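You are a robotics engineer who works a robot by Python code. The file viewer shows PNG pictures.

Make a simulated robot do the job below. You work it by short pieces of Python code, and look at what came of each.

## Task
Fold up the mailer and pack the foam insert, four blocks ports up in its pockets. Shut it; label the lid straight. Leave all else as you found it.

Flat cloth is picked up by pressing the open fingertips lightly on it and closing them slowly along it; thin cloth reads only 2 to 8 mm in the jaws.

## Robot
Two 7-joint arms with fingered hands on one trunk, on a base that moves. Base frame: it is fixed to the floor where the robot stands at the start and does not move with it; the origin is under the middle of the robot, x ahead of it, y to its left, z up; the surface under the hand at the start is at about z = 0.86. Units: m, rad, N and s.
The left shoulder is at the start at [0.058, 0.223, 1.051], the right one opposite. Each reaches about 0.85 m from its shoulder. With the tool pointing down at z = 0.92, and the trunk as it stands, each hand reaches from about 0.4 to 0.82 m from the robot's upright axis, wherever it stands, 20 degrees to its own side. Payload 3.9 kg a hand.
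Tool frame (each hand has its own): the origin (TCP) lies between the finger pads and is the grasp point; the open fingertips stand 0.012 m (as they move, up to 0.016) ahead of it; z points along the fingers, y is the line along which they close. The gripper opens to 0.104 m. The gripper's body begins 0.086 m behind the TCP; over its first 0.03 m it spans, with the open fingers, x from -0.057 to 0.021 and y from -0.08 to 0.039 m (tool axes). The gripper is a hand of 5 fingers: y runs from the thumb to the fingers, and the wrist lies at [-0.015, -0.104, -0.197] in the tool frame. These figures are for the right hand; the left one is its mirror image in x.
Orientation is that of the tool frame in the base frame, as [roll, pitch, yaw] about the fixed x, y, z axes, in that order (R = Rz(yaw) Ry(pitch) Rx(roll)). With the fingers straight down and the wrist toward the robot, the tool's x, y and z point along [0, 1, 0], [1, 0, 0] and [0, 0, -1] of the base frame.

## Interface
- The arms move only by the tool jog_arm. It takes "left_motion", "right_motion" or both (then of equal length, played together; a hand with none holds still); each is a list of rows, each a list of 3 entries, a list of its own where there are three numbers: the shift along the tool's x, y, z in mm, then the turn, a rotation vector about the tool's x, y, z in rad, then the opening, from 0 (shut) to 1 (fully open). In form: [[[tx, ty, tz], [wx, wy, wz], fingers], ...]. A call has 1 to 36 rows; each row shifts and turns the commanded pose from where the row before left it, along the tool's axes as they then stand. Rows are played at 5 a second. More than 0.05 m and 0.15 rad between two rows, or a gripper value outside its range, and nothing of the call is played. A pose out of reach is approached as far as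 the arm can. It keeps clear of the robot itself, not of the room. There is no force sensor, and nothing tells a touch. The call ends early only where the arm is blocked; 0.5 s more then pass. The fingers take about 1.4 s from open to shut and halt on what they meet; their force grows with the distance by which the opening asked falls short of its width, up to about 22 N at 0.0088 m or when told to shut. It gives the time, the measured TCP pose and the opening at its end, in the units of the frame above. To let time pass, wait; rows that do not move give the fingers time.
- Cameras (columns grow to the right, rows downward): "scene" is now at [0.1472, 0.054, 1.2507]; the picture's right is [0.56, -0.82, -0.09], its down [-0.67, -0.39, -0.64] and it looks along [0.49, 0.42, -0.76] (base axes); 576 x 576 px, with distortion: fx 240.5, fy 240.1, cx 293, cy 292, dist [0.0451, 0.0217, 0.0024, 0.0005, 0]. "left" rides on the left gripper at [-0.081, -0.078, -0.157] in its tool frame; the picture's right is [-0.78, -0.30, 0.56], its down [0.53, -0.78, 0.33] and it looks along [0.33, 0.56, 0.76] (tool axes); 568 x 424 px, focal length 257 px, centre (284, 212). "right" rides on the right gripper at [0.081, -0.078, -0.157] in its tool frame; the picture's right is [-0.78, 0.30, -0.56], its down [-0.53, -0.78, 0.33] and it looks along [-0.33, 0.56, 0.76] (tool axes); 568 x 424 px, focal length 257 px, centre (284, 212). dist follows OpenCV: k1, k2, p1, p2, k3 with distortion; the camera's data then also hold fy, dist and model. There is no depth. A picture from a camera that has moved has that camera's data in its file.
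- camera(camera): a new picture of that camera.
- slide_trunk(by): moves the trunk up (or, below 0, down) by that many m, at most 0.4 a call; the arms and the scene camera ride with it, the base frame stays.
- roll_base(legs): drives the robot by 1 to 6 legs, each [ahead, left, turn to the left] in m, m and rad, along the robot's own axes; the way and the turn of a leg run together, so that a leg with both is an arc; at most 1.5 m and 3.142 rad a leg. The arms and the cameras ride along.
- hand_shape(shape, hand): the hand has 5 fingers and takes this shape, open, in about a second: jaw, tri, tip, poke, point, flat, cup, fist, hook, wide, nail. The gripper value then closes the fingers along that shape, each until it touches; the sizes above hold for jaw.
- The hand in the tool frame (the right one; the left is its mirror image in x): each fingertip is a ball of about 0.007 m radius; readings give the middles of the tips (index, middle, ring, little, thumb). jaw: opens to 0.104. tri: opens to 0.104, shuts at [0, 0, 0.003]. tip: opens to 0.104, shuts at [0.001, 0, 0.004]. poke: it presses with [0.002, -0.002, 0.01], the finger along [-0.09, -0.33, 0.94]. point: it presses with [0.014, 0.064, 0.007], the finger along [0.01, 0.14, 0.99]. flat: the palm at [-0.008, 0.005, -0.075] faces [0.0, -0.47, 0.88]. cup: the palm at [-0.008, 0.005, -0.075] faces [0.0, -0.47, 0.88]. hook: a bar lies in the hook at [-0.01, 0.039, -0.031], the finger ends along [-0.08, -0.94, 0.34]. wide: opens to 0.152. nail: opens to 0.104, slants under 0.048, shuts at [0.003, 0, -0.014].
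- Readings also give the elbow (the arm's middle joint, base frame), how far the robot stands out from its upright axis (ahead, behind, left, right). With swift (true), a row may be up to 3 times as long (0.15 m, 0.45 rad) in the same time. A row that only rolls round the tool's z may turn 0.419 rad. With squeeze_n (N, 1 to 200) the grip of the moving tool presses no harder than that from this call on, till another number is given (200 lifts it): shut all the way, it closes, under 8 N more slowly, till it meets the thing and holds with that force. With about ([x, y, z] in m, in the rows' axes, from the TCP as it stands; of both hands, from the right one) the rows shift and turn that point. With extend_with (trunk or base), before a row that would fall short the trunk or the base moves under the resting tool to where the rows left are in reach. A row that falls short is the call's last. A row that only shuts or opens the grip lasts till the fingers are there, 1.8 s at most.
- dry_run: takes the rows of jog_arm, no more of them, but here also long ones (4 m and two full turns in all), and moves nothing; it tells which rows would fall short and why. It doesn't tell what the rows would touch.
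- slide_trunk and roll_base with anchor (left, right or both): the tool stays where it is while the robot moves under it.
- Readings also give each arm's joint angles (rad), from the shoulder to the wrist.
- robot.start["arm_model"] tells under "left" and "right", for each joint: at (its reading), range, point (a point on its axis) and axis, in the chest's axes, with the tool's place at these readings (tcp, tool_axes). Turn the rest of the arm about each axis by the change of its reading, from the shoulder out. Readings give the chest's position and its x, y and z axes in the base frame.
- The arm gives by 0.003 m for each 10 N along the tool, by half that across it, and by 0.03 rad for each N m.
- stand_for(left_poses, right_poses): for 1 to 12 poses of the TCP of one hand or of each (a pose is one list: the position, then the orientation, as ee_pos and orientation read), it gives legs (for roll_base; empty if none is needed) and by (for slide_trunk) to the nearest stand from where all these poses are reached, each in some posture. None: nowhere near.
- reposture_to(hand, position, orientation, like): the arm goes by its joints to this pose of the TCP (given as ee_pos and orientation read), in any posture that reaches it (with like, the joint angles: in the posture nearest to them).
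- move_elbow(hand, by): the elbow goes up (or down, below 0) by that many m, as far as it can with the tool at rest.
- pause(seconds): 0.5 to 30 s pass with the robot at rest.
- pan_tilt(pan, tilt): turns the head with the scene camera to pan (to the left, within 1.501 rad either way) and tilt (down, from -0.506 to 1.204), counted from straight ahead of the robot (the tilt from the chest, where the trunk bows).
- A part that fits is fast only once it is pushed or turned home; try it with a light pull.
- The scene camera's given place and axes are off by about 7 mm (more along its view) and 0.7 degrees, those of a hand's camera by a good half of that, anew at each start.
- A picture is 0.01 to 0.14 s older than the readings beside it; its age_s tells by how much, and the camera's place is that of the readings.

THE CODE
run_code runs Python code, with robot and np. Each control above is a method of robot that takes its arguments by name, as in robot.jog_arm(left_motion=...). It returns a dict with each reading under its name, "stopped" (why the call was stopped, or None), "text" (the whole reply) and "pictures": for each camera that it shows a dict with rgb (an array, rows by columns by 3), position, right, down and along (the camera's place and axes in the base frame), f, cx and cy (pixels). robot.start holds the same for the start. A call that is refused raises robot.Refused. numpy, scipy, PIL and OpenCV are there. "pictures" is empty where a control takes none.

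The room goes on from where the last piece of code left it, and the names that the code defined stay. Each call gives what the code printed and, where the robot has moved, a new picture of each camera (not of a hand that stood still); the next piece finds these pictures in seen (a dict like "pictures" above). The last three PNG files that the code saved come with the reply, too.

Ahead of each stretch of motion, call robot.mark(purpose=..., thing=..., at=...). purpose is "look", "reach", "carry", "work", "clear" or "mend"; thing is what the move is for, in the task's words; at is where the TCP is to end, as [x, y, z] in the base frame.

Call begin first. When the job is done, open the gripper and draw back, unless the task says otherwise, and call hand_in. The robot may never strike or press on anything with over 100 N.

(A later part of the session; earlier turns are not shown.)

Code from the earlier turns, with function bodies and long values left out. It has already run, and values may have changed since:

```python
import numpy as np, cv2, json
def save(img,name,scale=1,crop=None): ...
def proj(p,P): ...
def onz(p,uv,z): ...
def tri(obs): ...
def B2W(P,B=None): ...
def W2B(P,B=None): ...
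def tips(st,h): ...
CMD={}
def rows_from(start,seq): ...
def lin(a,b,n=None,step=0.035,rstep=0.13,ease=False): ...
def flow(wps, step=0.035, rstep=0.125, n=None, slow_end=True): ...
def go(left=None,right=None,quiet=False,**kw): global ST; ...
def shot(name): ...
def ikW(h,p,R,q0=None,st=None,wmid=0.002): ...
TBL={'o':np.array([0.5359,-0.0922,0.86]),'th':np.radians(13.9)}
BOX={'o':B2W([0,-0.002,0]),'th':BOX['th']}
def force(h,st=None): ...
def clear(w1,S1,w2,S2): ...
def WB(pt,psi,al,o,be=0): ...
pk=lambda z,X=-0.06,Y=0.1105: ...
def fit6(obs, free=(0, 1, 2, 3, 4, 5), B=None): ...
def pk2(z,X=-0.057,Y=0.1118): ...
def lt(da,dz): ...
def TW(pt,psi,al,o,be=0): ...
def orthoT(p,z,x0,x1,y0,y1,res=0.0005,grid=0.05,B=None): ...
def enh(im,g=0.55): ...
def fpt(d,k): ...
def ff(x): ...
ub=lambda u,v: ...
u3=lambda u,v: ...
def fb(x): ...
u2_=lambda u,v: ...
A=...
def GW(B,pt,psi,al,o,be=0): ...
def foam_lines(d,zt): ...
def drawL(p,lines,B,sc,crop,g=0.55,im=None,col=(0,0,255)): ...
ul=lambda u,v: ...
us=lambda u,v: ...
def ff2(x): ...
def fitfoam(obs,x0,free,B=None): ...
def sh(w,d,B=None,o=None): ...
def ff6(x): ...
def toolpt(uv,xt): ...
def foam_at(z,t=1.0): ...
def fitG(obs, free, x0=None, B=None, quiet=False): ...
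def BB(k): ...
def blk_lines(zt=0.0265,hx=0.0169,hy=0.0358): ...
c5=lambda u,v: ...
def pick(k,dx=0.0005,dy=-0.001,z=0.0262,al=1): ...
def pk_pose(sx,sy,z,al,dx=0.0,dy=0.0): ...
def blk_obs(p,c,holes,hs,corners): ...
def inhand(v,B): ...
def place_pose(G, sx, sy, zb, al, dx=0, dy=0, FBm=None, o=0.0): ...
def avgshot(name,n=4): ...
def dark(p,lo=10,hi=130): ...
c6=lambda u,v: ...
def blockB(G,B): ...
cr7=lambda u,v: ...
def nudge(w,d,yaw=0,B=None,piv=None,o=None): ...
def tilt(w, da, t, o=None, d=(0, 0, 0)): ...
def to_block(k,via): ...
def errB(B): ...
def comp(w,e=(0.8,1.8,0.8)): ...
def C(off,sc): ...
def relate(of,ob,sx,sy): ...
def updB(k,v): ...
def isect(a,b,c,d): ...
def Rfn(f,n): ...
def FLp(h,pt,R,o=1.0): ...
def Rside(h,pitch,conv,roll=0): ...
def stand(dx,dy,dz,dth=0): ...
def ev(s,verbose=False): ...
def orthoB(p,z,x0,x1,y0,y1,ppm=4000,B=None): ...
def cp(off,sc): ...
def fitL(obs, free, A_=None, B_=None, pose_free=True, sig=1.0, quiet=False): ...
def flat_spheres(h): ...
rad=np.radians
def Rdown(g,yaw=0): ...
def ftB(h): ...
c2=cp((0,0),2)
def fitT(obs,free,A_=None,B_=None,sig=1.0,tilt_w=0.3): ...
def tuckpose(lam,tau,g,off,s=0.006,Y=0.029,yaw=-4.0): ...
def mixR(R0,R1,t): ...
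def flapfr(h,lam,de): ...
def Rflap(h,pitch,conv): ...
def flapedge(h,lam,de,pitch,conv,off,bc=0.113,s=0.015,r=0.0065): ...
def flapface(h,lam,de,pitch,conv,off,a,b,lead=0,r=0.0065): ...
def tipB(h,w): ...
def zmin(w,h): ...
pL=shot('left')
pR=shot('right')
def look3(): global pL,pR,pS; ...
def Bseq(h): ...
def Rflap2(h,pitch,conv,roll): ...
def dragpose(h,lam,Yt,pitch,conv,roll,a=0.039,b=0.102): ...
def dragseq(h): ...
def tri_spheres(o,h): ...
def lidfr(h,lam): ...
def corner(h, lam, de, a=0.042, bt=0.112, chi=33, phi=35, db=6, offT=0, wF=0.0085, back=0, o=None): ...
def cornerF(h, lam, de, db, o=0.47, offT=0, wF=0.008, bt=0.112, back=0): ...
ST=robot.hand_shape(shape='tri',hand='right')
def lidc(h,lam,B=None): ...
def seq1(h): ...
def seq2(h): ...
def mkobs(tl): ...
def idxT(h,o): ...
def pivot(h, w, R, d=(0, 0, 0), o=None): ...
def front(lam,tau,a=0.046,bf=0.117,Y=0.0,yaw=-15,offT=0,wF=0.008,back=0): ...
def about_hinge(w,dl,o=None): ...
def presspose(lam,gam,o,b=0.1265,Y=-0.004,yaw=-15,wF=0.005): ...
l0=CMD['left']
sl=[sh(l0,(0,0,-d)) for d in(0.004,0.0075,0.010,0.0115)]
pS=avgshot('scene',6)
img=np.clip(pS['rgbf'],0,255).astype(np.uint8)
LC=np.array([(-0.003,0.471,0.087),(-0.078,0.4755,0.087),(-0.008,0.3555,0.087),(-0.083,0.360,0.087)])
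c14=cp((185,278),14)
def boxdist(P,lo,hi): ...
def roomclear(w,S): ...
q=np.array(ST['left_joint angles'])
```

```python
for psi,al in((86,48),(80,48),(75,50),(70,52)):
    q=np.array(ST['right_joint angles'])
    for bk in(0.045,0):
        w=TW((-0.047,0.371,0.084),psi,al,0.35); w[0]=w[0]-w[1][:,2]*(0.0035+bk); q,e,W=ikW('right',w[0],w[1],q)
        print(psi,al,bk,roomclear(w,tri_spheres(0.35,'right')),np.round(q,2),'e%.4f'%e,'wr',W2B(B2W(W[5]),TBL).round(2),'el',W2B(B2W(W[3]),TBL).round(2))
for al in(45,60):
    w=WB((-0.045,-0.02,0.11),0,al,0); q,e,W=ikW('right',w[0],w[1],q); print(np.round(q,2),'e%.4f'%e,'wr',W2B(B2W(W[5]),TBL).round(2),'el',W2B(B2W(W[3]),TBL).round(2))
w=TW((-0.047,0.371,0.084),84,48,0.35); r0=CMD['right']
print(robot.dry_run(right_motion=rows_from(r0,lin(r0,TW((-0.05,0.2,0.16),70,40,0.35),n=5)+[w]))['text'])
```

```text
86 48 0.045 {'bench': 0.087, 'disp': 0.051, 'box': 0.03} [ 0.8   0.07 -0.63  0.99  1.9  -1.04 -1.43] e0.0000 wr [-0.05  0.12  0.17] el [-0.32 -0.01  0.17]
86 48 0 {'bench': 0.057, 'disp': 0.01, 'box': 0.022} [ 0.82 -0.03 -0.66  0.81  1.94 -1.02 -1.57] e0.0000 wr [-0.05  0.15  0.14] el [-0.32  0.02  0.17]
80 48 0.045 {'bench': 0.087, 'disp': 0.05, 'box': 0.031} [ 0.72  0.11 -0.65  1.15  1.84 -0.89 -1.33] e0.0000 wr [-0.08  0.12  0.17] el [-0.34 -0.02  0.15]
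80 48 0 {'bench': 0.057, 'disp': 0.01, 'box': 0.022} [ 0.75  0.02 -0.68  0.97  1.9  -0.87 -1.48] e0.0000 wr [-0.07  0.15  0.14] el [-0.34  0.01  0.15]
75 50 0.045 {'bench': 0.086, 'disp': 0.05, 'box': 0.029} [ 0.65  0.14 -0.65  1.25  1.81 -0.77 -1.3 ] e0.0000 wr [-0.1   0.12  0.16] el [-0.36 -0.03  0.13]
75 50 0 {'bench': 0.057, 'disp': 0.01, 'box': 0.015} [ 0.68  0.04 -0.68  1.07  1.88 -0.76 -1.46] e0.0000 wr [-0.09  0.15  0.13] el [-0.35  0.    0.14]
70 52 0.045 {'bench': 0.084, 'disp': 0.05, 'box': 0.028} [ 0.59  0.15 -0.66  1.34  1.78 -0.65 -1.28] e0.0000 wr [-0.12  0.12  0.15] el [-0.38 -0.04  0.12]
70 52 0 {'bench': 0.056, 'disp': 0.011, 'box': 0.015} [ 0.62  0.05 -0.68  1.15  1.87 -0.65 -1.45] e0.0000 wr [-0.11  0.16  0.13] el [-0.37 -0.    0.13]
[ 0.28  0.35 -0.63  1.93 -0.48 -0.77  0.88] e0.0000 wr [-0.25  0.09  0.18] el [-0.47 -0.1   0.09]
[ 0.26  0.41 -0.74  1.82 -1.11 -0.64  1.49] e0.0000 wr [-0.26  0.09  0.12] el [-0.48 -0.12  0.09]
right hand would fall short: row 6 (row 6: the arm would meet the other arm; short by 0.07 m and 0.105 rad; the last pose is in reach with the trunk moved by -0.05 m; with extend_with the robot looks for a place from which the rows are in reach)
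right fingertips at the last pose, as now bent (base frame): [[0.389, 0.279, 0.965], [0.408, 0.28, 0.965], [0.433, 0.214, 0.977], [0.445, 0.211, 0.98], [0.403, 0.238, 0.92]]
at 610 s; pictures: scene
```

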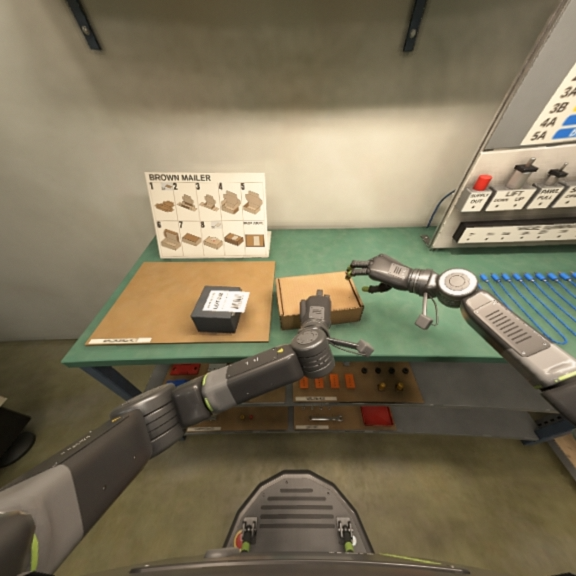

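```python
l0,r0=CMD['left'],CMD['right']
OL=0.35
def labpose(pt,psi,al,o,bk=0):
    w=TW(pt,psi,al,o); w[0]=w[0]-w[1][:,2]*(0.0035+bk); return w
preG=labpose((-0.046,0.371,0.084),85.5,48,OL,0.035)
parkL=TW((-0.13,0.52,0.20),-35,25,0.68)
l1=sh(l0,(-0.003,0,0.016)); l2=[B2W((-0.10,0.035,0.125)),mixR(l0[1],parkL[1],0.2),0.68]; l3=[B2W((-0.115,0.2,0.19)),mixR(l0[1],parkL[1],0.7),0.68]
sl=lin(l0,l1,n=2)+flow([l1,l2,l3,parkL],step=0.04)
r1=[B2W((-0.035,0.17,0.15),TBL),mixR(r0[1],preG[1],0.7),OL]; r2=[B2W((-0.048,0.29,0.135),TBL),preG[1],OL]
sr=[r0]*7+flow([r0,r1,r2,preG],step=0.036); N=max(len(sl),len(sr)); sl+=[sl[-1]]*(N-len(sl)); sr+=[sr[-1]]*(N-len(sr)); print(N)
for a,b in zip(sl,sr):
    Sa,Sb=tri_spheres(a[2],'left'),tri_spheres(0.45,'right'); print(round(float(clear(a,Sa,b,Sb)),3),roomclear(a,Sa),roomclear(b,Sb))
print(robot.dry_run(left_motion=rows_from(l0,sl),right_motion=rows_from(r0,sr))['text'][:300])
```

```text
17
0.059 {'bench': 0.031, 'disp': 0.187, 'box': -0.003} {'bench': 0.094, 'disp': 0.308, 'box': 0.021}
0.058 {'bench': 0.039, 'disp': 0.188, 'box': 0.005} {'bench': 0.094, 'disp': 0.308, 'box': 0.021}
0.063 {'bench': 0.066, 'disp': 0.182, 'box': 0.031} {'bench': 0.094, 'disp': 0.308, 'box': 0.021}
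0.079 {'bench': 0.096, 'disp': 0.174, 'box': 0.054} {'bench': 0.094, 'disp': 0.308, 'box': 0.021}
0.105 {'bench': 0.116, 'disp': 0.161, 'box': 0.069} {'bench': 0.094, 'disp': 0.308, 'box': 0.021}
0.138 {'bench': 0.134, 'disp': 0.146, 'box': 0.084} {'bench': 0.094, 'disp': 0.308, 'box': 0.021}
0.176 {'bench': 0.148, 'disp': 0.125, 'box': 0.103} {'bench': 0.094, 'disp': 0.308, 'box': 0.021}
0.193 {'bench': 0.158, 'disp': 0.109, 'box': 0.125} {'bench': 0.102, 'disp': 0.288, 'box': 0.028}
0.198 {'bench': 0.162, 'disp': 0.102, 'box': 0.141} {'bench': 0.111, 'disp': 0.26, 'box': 0.037}
0.203 {'bench': 0.166, 'disp': 0.104, 'box': 0.163} {'bench': 0.117, 'disp': 0.231, 'box': 0.043}
0.207 {'bench': 0.169, 'disp': 0.106, 'box': 0.189} {'bench': 0.118, 'disp': 0.203, 'box': 0.044}
0.21 {'bench': 0.17, 'disp': 0.105, 'box': 0.218} {'bench': 0.117, 'disp': 0.172, 'box': 0.043}
0.207 {'bench': 0.171, 'disp': 0.104, 'box': 0.243} {'bench': 0.112, 'disp': 0.141, 'box': 0.038}
0.192 {'bench': 0.171, 'disp': 0.107, 'box': 0.258} {'bench': 0.106, 'disp': 0.111, 'box': 0.032}
0.164 {'bench': 0.171, 'disp': 0.107, 'box': 0.258} {'bench': 0.098, 'disp': 0.082, 'box': 0.027}
0.145 {'bench': 0.171, 'disp': 0.107, 'box': 0.258} {'bench': 0.085, 'disp': 0.057, 'box': 0.026}
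0.135 {'bench': 0.171, 'disp': 0.107, 'box': 0.258} {'bench': 0.077, 'disp': 0.043, 'box': 0.026}
every row is in reach
left fingertips at the last pose, as now bent (base frame): [[0.318, 0.361, 1.075], [0.325, 0.376, 1.076], [0.265, 0.416, 1.109], [0.265, 0.428, 1.114], [0.249, 0.396, 1.04]]
right fingertips at the last pose, as now bent (base frame): [[0.395, 0.251, 0.991], [0.413, 0.252, 0.9
at 610 s; pictures: scene
```

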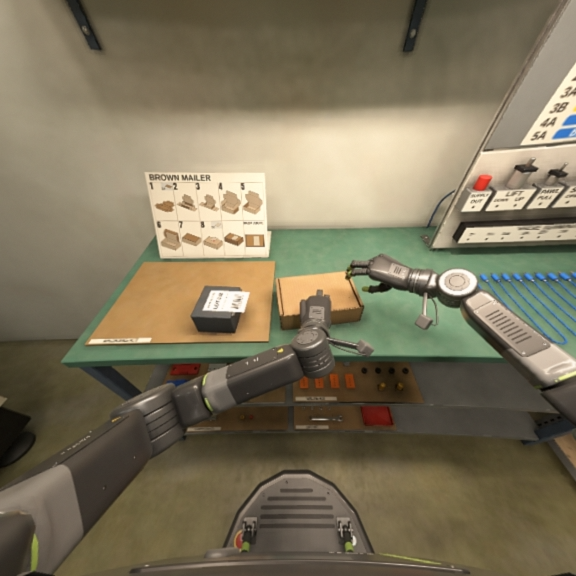

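```python
sl=lin(l0,l1,n=2)+flow([l1,l2,l3,parkL],step=0.04)
robot.mark(purpose='clear',thing='lid',at=list(map(float,parkL[0])))
go(left=sl); look3(); save(pR['rgb'],'r.png',4,(50,50,320,390)); pLab1=pL
```

```text
left tcpB [-0.0856  0.3794  0.1988] err mm [ 0.5  0.9 -1.2] rot [0.    0.009 0.003] open 0.0699 idx [-0.0618  0.3469  0.2131] thb [-0.1149  0.4046  0.1779] q [ 0.74  1.51 -0.88  2.08  1.6  -0.4  -0.14]
at 614 s; pictures: scene, left, l.png, s.png, r.png
```

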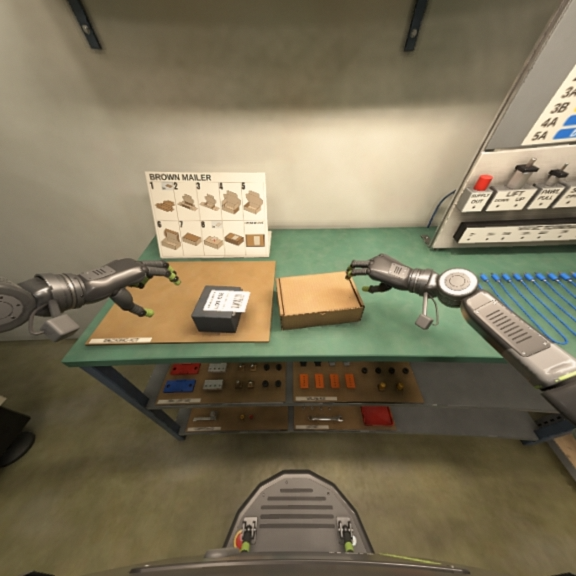

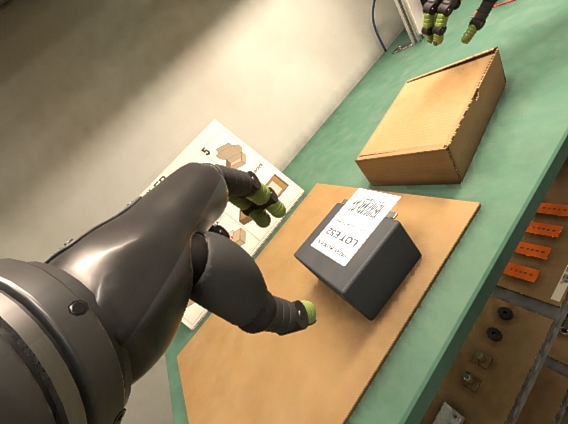

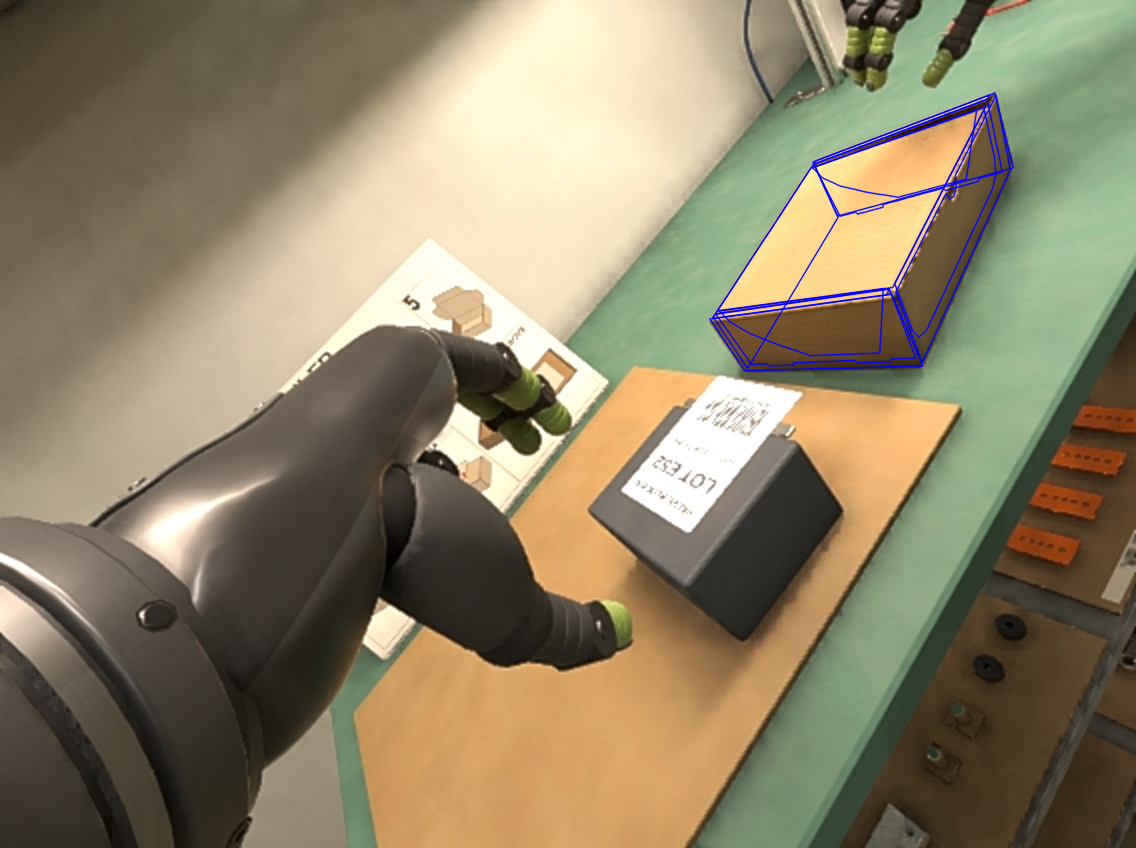

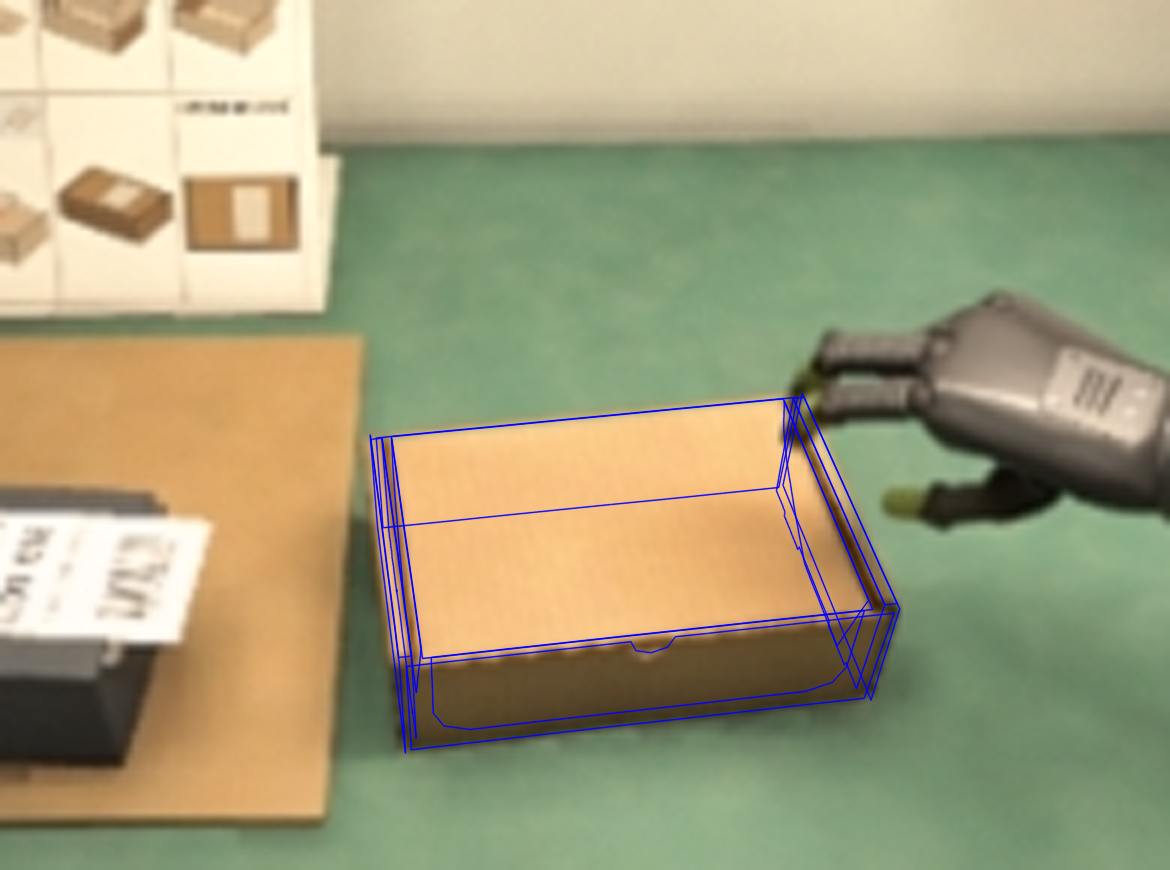

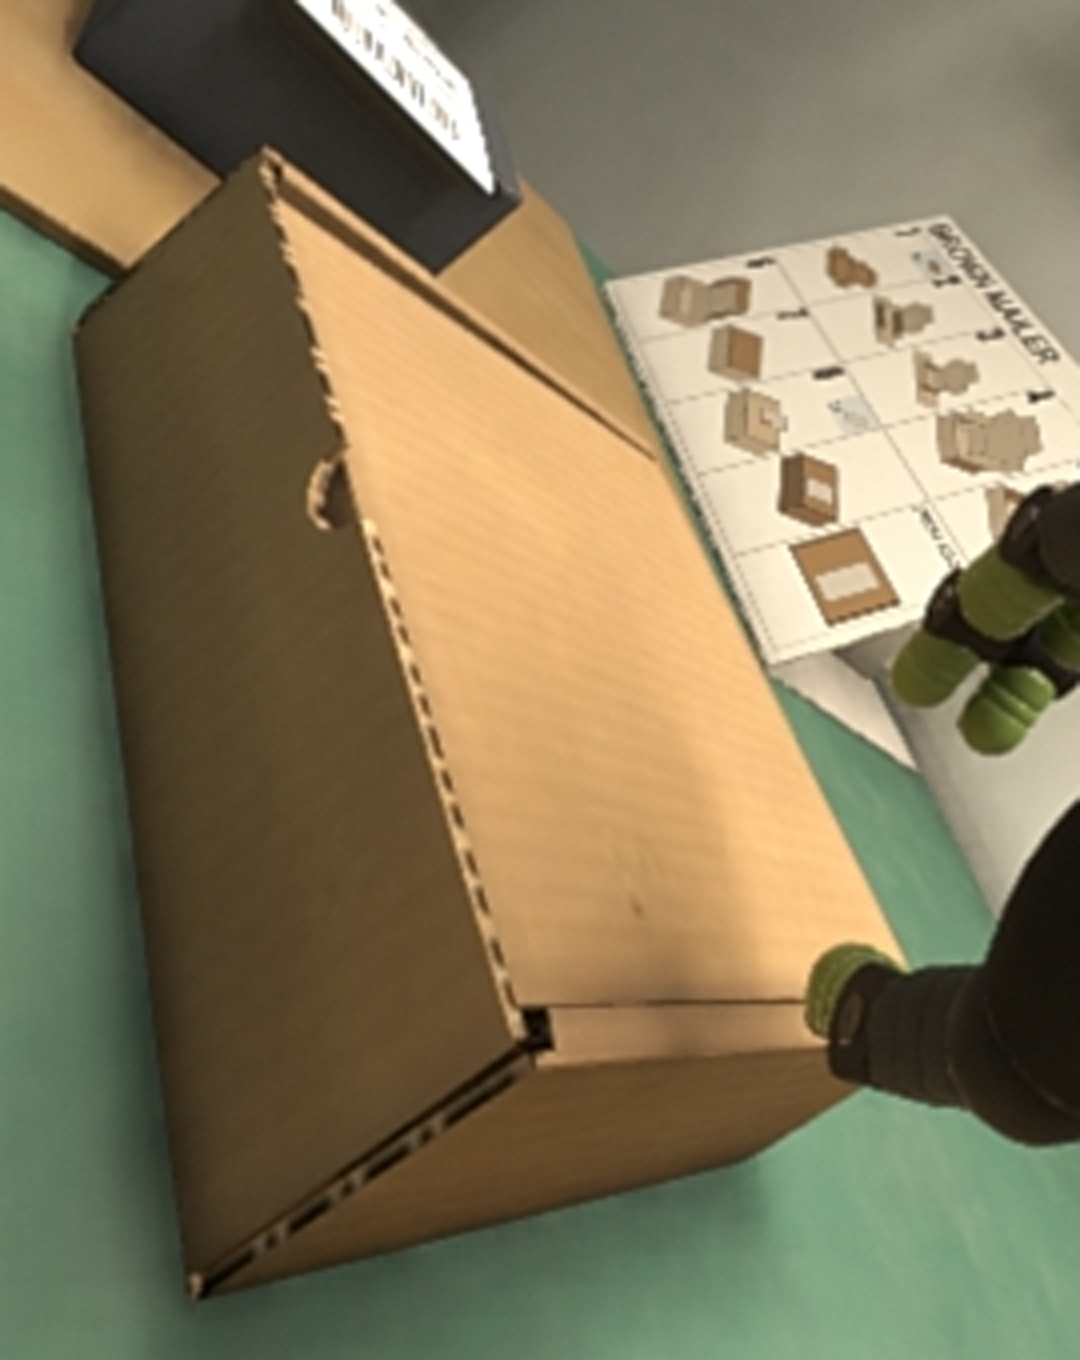

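```python
pS0=avgshot('scene',4); pRbox=pR
sr=flow([r0,r1,r2,preG],step=0.036)
robot.mark(purpose='reach',thing='label',at=list(map(float,preG[0])))
go(right=sr)
pL=shot('left'); pR=shot('right'); pS=shot('scene')
save(pLab1['rgb'],'l.png',8,(285,170,430,290)); save(pR['rgb'],'r.png',2); save(pL['rgb'],'l2.png',4,(270,40,540,300))
print(W2B(tips(ST,'right'),TBL).round(4),ST['right_fingertips'])
```

```text
right tcpB [-0.0278  0.1915  0.1096] err mm [ 0.  -0.5 -0.2] rot [0.004 0.003 0.001] open 0.0355 idx [-0.0321  0.2127  0.1253] thb [-0.0307  0.1762  0.0871] q [ 0.84  0.12 -0.79  0.97  2.08 -0.96 -1.5 ]
[[-0.0551  0.3625  0.1253]
 [-0.0374  0.3606  0.1259]
 [-0.027   0.2942  0.1414]
 [-0.0166  0.2884  0.1453]
 [-0.0491  0.3265  0.0871]] [[0.0086, 0.025, 0.0044], [-0.0092, 0.0251, 0.0035], [-0.0247, -0.0069, -0.0555], [-0.0355, -0.0073, -0.0619], [-0.0004, -0.0271, 0.0034]]
at 617 s; pictures: scene, right, l.png, r.png, l2.png
```

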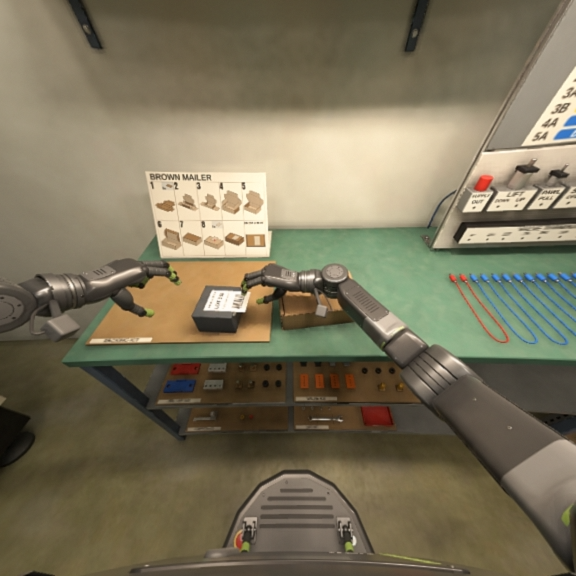

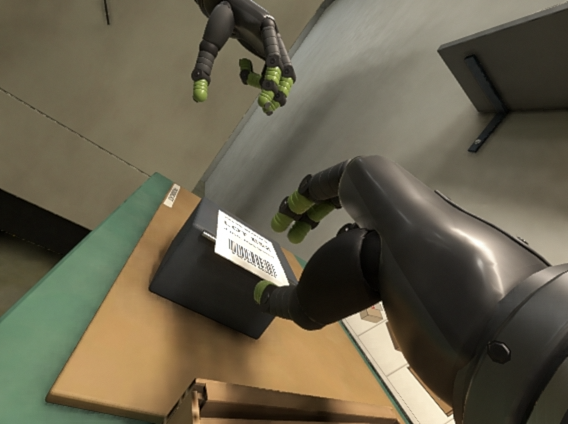

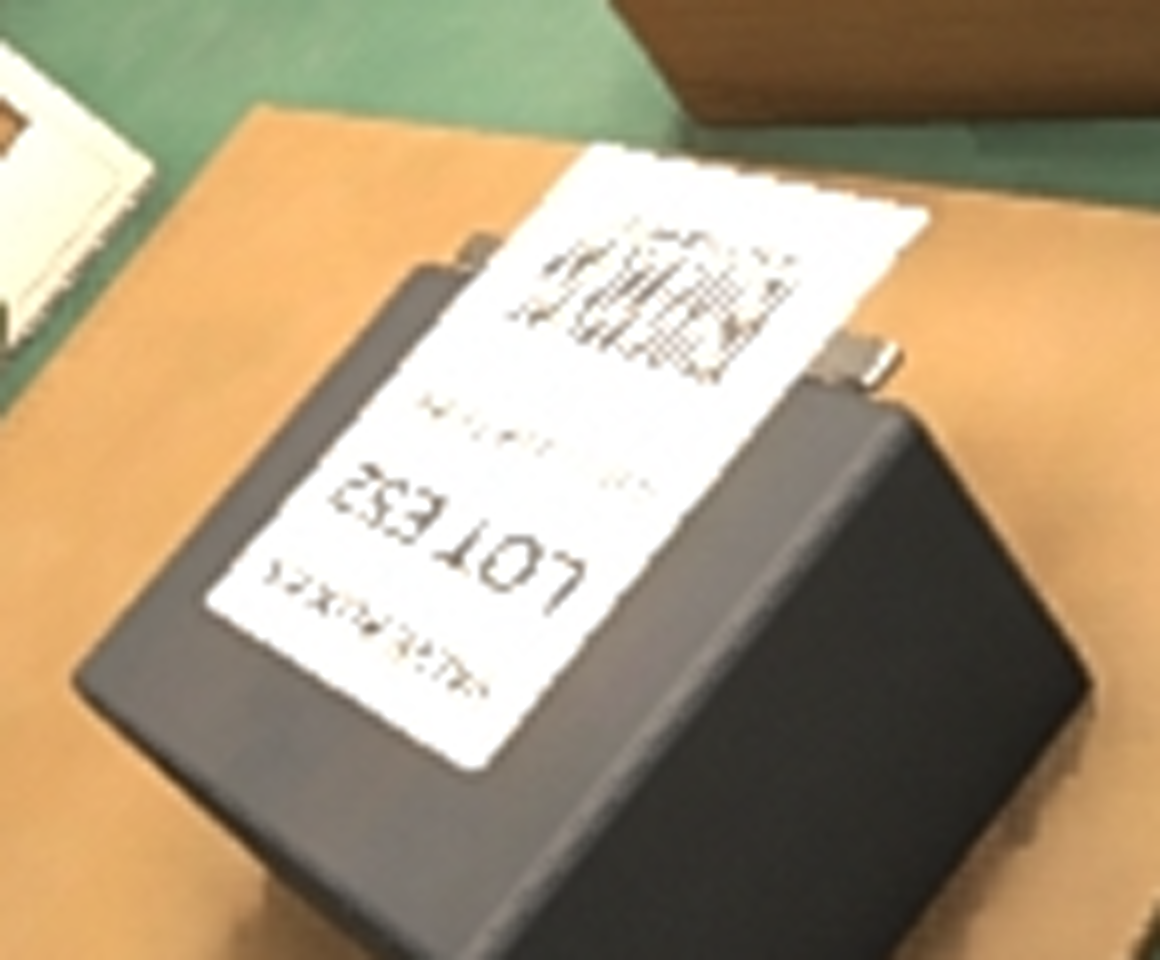

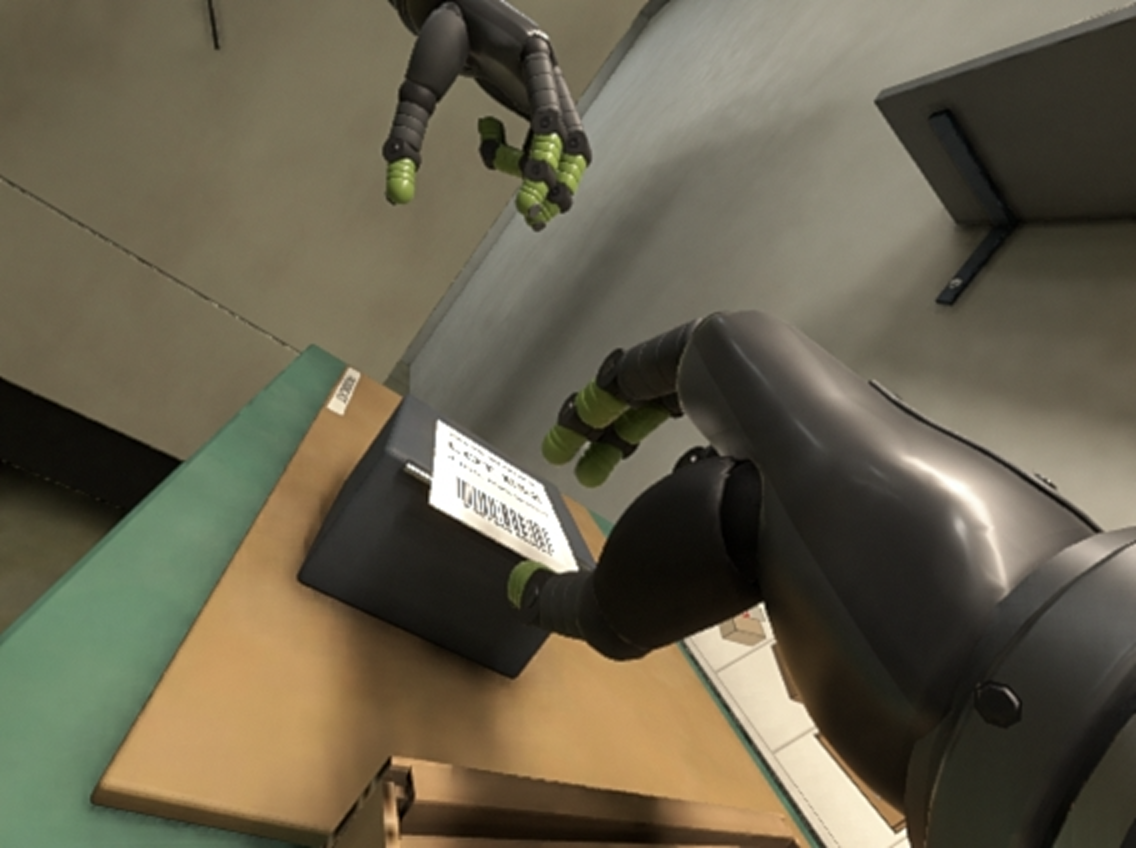

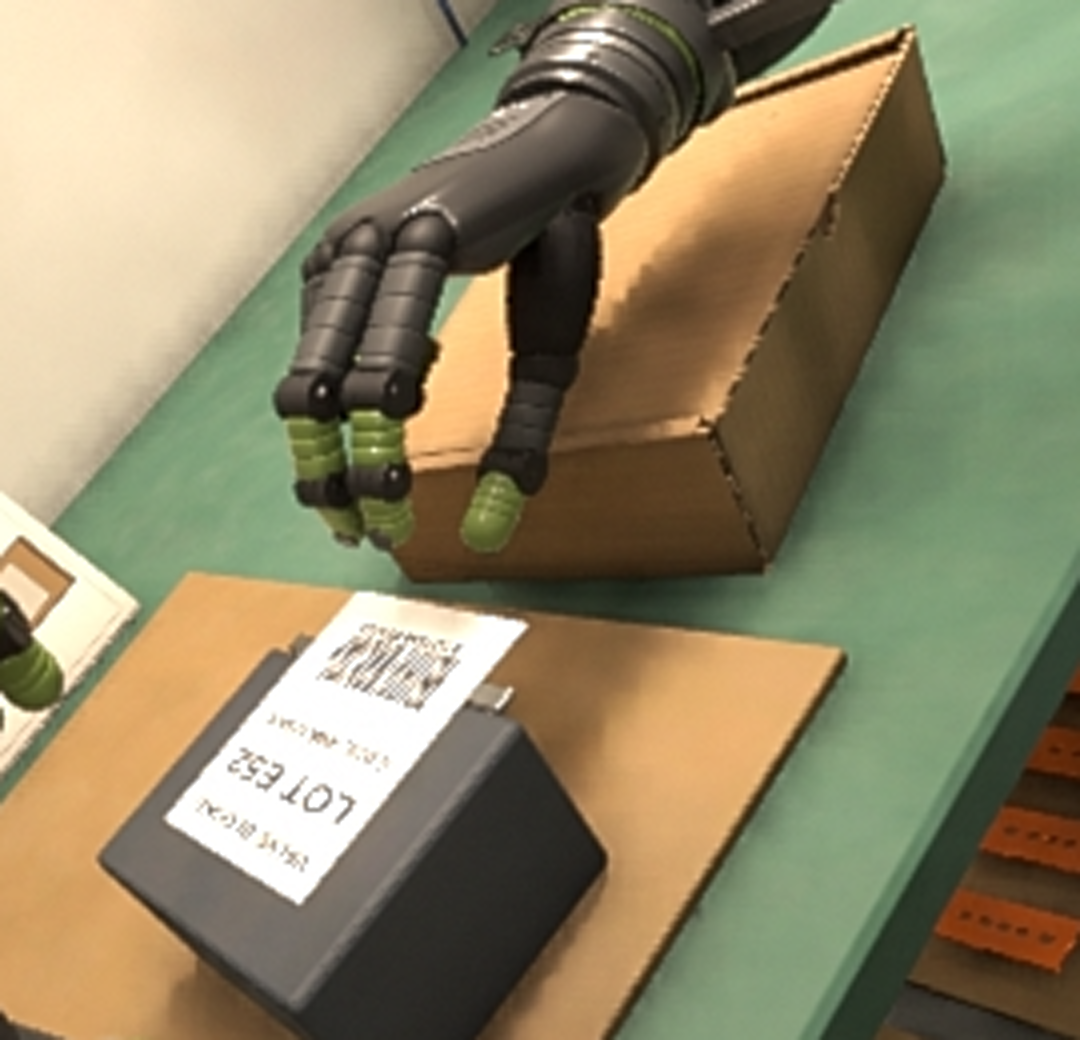

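```python
c8=cp((285,170),8); c14=cp((185,278),14)
save(pR['rgb'],'r.png',9,(190,195,310,310))
for nm,o in (('FR',[(pLab1,c8(932,211)),(pS0,c14(828,490)+[0.4,-0.1]),(pR,c2(428,505))]),('FL',[(pLab1,c8(476,777)),(pS0,c14(240,460)+[0.4,-0.1]),(pR,c2(438,421))]),('BL',[(pLab1,c8(201,601)),(pS0,c14(362,173)+[0.4,-0.1]),(pR,c2(543,486))]),('BR',[(pLab1,c8(594,141)),(pS0,c14(912,197)+[0.4,-0.1]),(pR,c2(580,575))]),('plateF',[(pLab1,c8(903,347)),(pR,c2(405,470))])):
    X,res=tri(o); print(nm,W2B(X,TBL).round(4),res); 
    if len(o)==3: print('   hands only',W2B(tri([o[0],o[2]])[0],TBL).round(4))
```

```text
FR [-0.0835  0.3616  0.0817] [array([-0.5,  0.9]), array([ 0.6, -0.5]), array([-1.8, -1.1])]
   hands only [-0.0827  0.36    0.0818]
FL [-0.0741  0.4772  0.0821] [array([-0.9,  0.7]), array([ 0.7, -0.6]), array([-1.8, -0.5])]
   hands only [-0.0731  0.4758  0.0822]
BL [0.0034 0.4712 0.0829] [array([-0.3,  0.7]), array([ 0.7, -0.5]), array([-1. , -0.6])]
   hands only [0.0042 0.4699 0.083 ]
BR [-0.0112  0.3563  0.0866] [array([ 0.4, -0.5]), array([-0.5,  0.1]), array([0.8, 0.9])]
   hands only [-0.0115  0.3575  0.0866]
plateF [-0.0918  0.385   0.0802] [array([-0.5, -0.3]), array([-0.9,  0.1])]
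at 617 s; pictures: r.png
```

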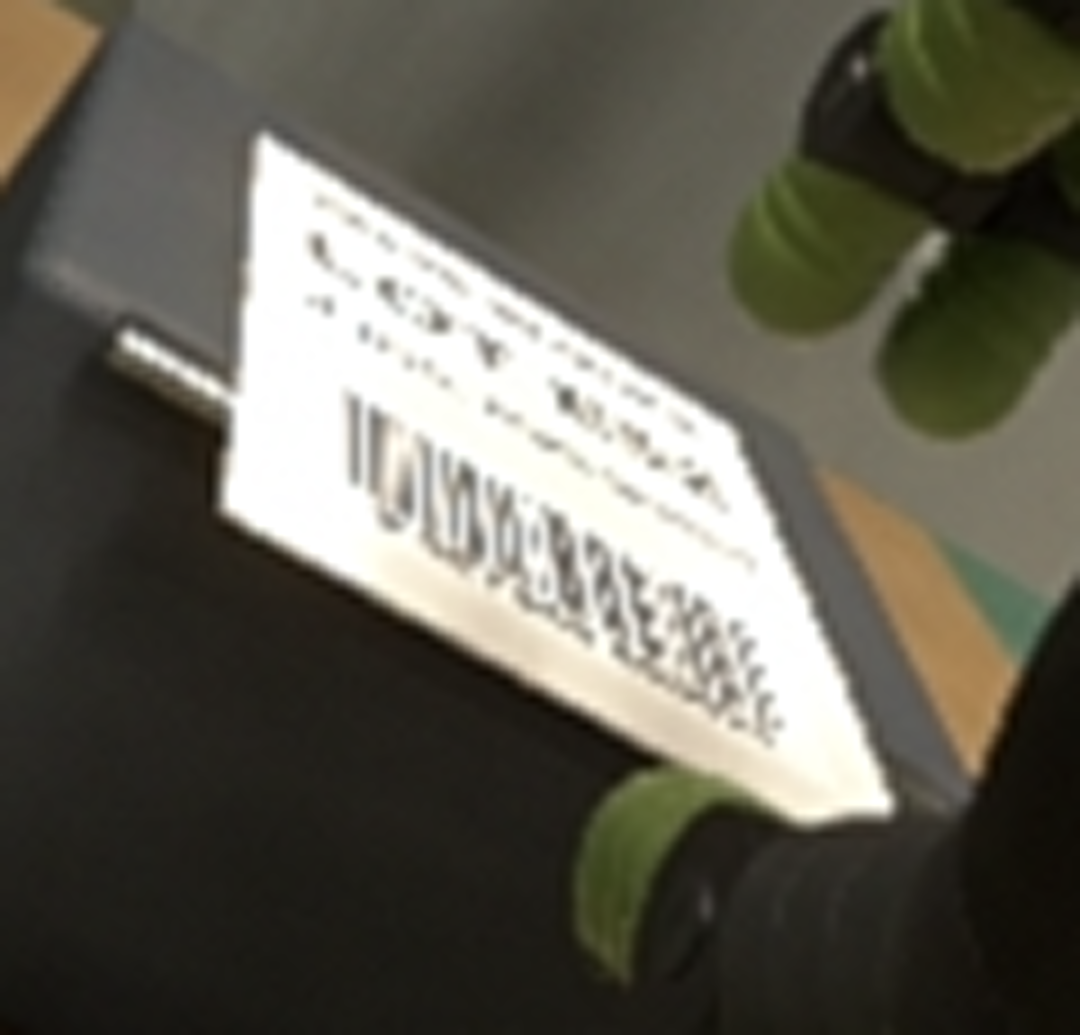

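```python
hd=rad(85.3); LE=np.array([-0.0443,0.3575,0.082]); uL=np.array([np.cos(hd),np.sin(hd),0])
G=labpose(LE+0.0145*uL,85.3,48,OL); G2=[G[0],G[1],0.2]
print(roomclear(G,tri_spheres(OL,'right')))
sr=lin(CMD['right'],G,n=3,ease=True)
robot.mark(purpose='reach',thing='label',at=list(map(float,G[0])))
go(right=sr+[[G[0],G[1],0.0]],squeeze_n=10)
pL=shot('left'); pR=shot('right'); pS=shot('scene')
save(pR['rgb'],'r.png',5,(170,160,370,340)); save(pL['rgb'],'l2.png',6,(280,120,440,290))
print(W2B(tips(ST,'right'),TBL).round(4),ST['right_fingertips'])
```

```text
{'bench': 0.055, 'disp': 0.008, 'box': 0.02}
right tcpB [-0.0197  0.2166  0.0862] err mm [-0.3 -1.4  1.9] rot [0.008 0.002 0.004] open 0.0061 idx [-0.027   0.2276  0.0899] thb [-0.0201  0.2124  0.0767] q [ 0.85  0.01 -0.77  0.8   2.08 -0.98 -1.61]
[[-0.052   0.3779  0.0899]
 [-0.0338  0.3773  0.0914]
 [-0.0218  0.3194  0.1181]
 [-0.0118  0.3141  0.1217]
 [-0.0433  0.3638  0.0767]] [[0.0094, 0.0089, 0.0045], [-0.0088, 0.0106, 0.0041], [-0.0252, -0.007, -0.0562], [-0.0355, -0.0073, -0.0619], [-0.0005, -0.0098, 0.0032]]
at 619 s; pictures: scene, right, r.png, l2.png
```

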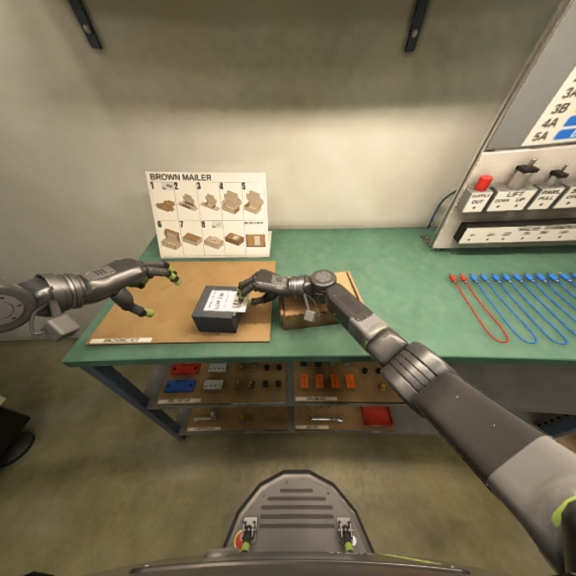

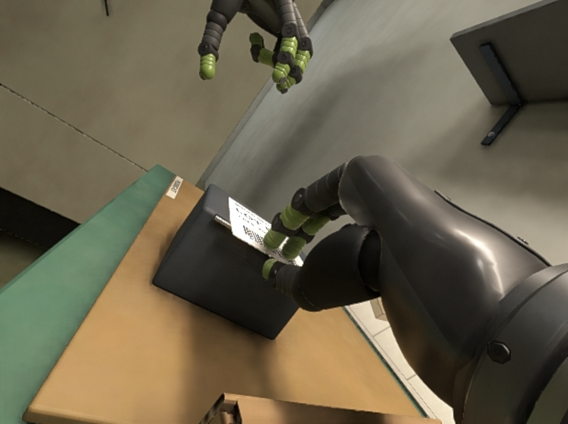

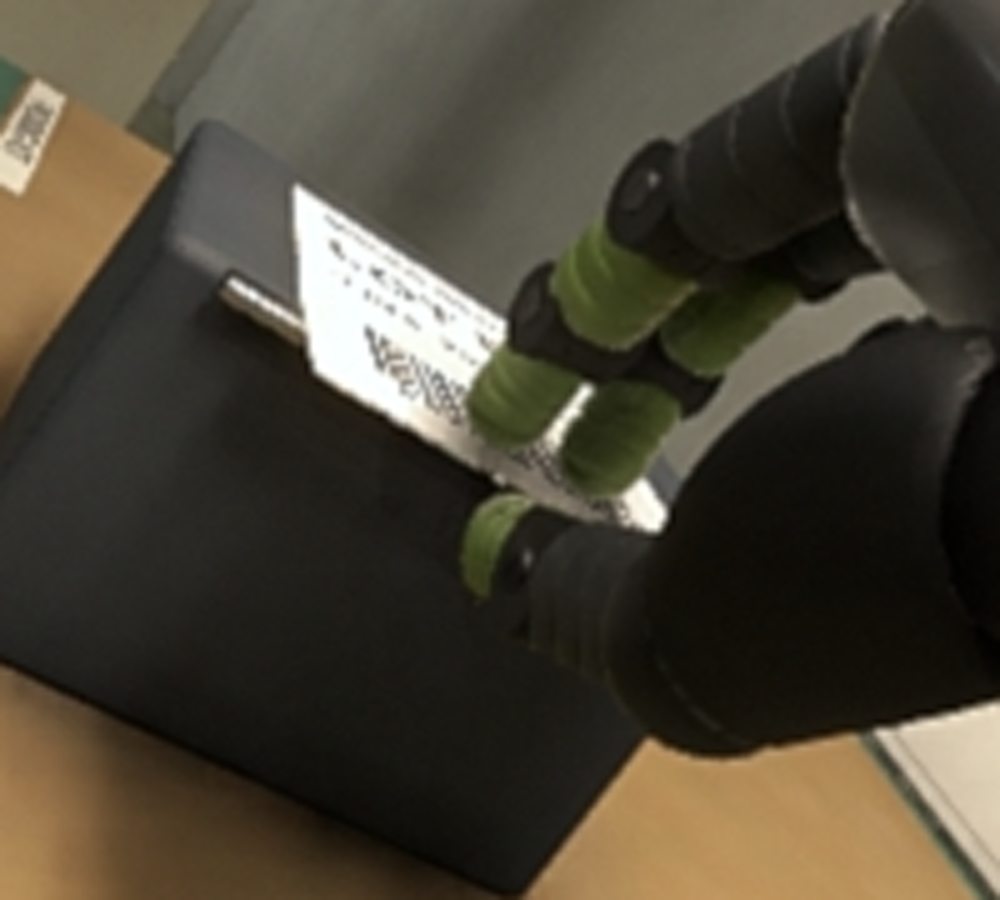

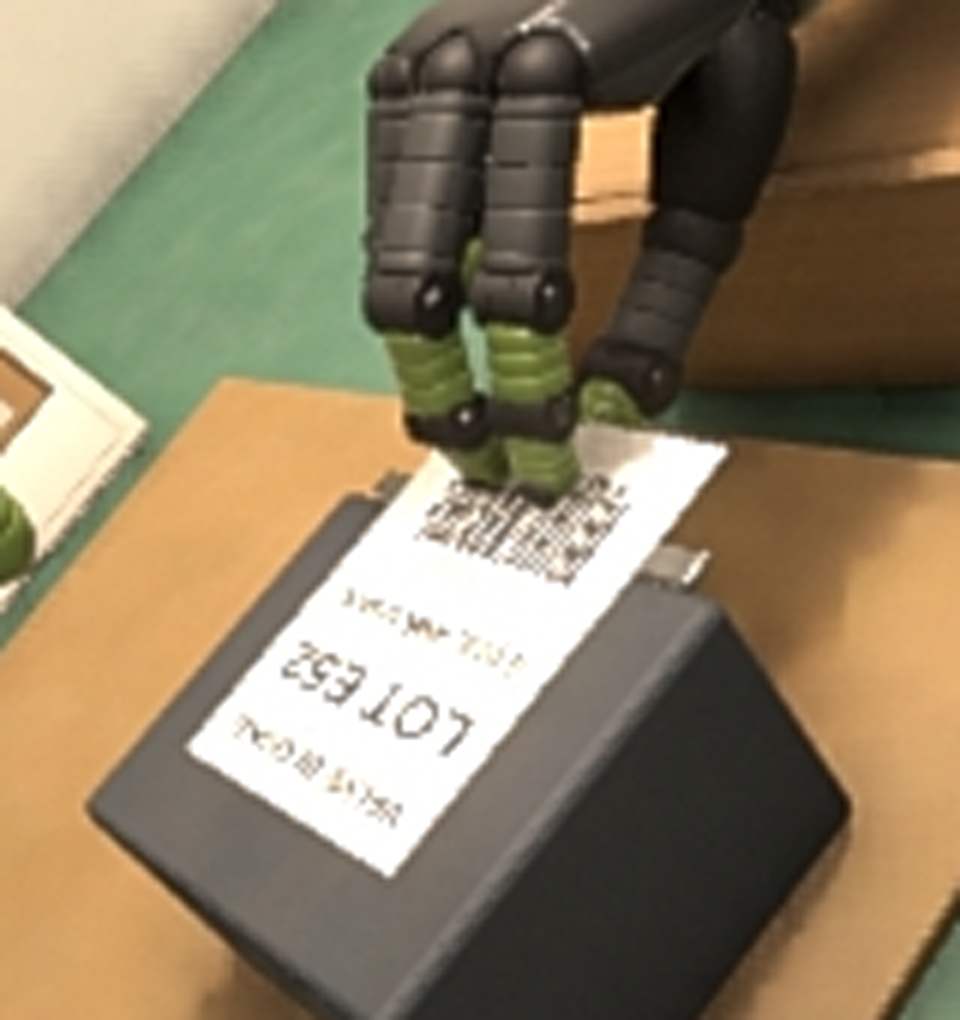

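```python
def peel(ph,al): 
    far=LE+0.115*uL; Rr=0.1005; return labpose(far-Rr*np.cos(rad(ph))*uL+[0,0,Rr*np.sin(rad(ph))],85.3,al,0.0)
sr=[peel(p,a) for p,a in((3,48),(7,49),(12,50),(17,52))]
print([roomclear(w,tri_spheres(0,'right')) for w in sr])
robot.mark(purpose='carry',thing='label',at=list(map(float,WB((-0.043,-0.02,0.10),0,70,0)[0])))
go(right=sr)
pL=shot('left'); pR=shot('right'); pS=shot('scene')
save(pR['rgb'],'r.png',5,(170,160,370,340)); save(pL['rgb'],'l2.png',6,(280,120,440,290))
print(W2B(tips(ST,'right'),TBL).round(4),ST['right_fingertips'])
```

```text
[{'bench': 0.074, 'disp': 0.006, 'box': 0.025}, {'bench': 0.081, 'disp': 0.01, 'box': 0.028}, {'bench': 0.09, 'disp': 0.017, 'box': 0.033}, {'bench': 0.098, 'disp': 0.02, 'box': 0.034}]
right tcpB [-0.0187  0.221   0.1144] err mm [-0.1 -1.2  0.9] rot [0.007 0.004 0.   ] open 0.0023 idx [-0.0249  0.2286  0.1177] thb [-0.0184  0.2199  0.1101] q [ 0.84  0.02 -0.73  0.86  2.1  -0.98 -1.59]
[[-0.05    0.3792  0.1177]
 [-0.0343  0.3783  0.1178]
 [-0.0229  0.3152  0.1493]
 [-0.0107  0.3104  0.1521]
 [-0.0425  0.3714  0.1101]] [[0.0077, 0.0064, 0.0029], [-0.0081, 0.0068, 0.0031], [-0.0244, -0.0061, -0.0652], [-0.037, -0.0062, -0.07], [-0.0005, -0.004, 0.0018]]
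at 621 s; pictures: scene, right, r.png, l2.png
```

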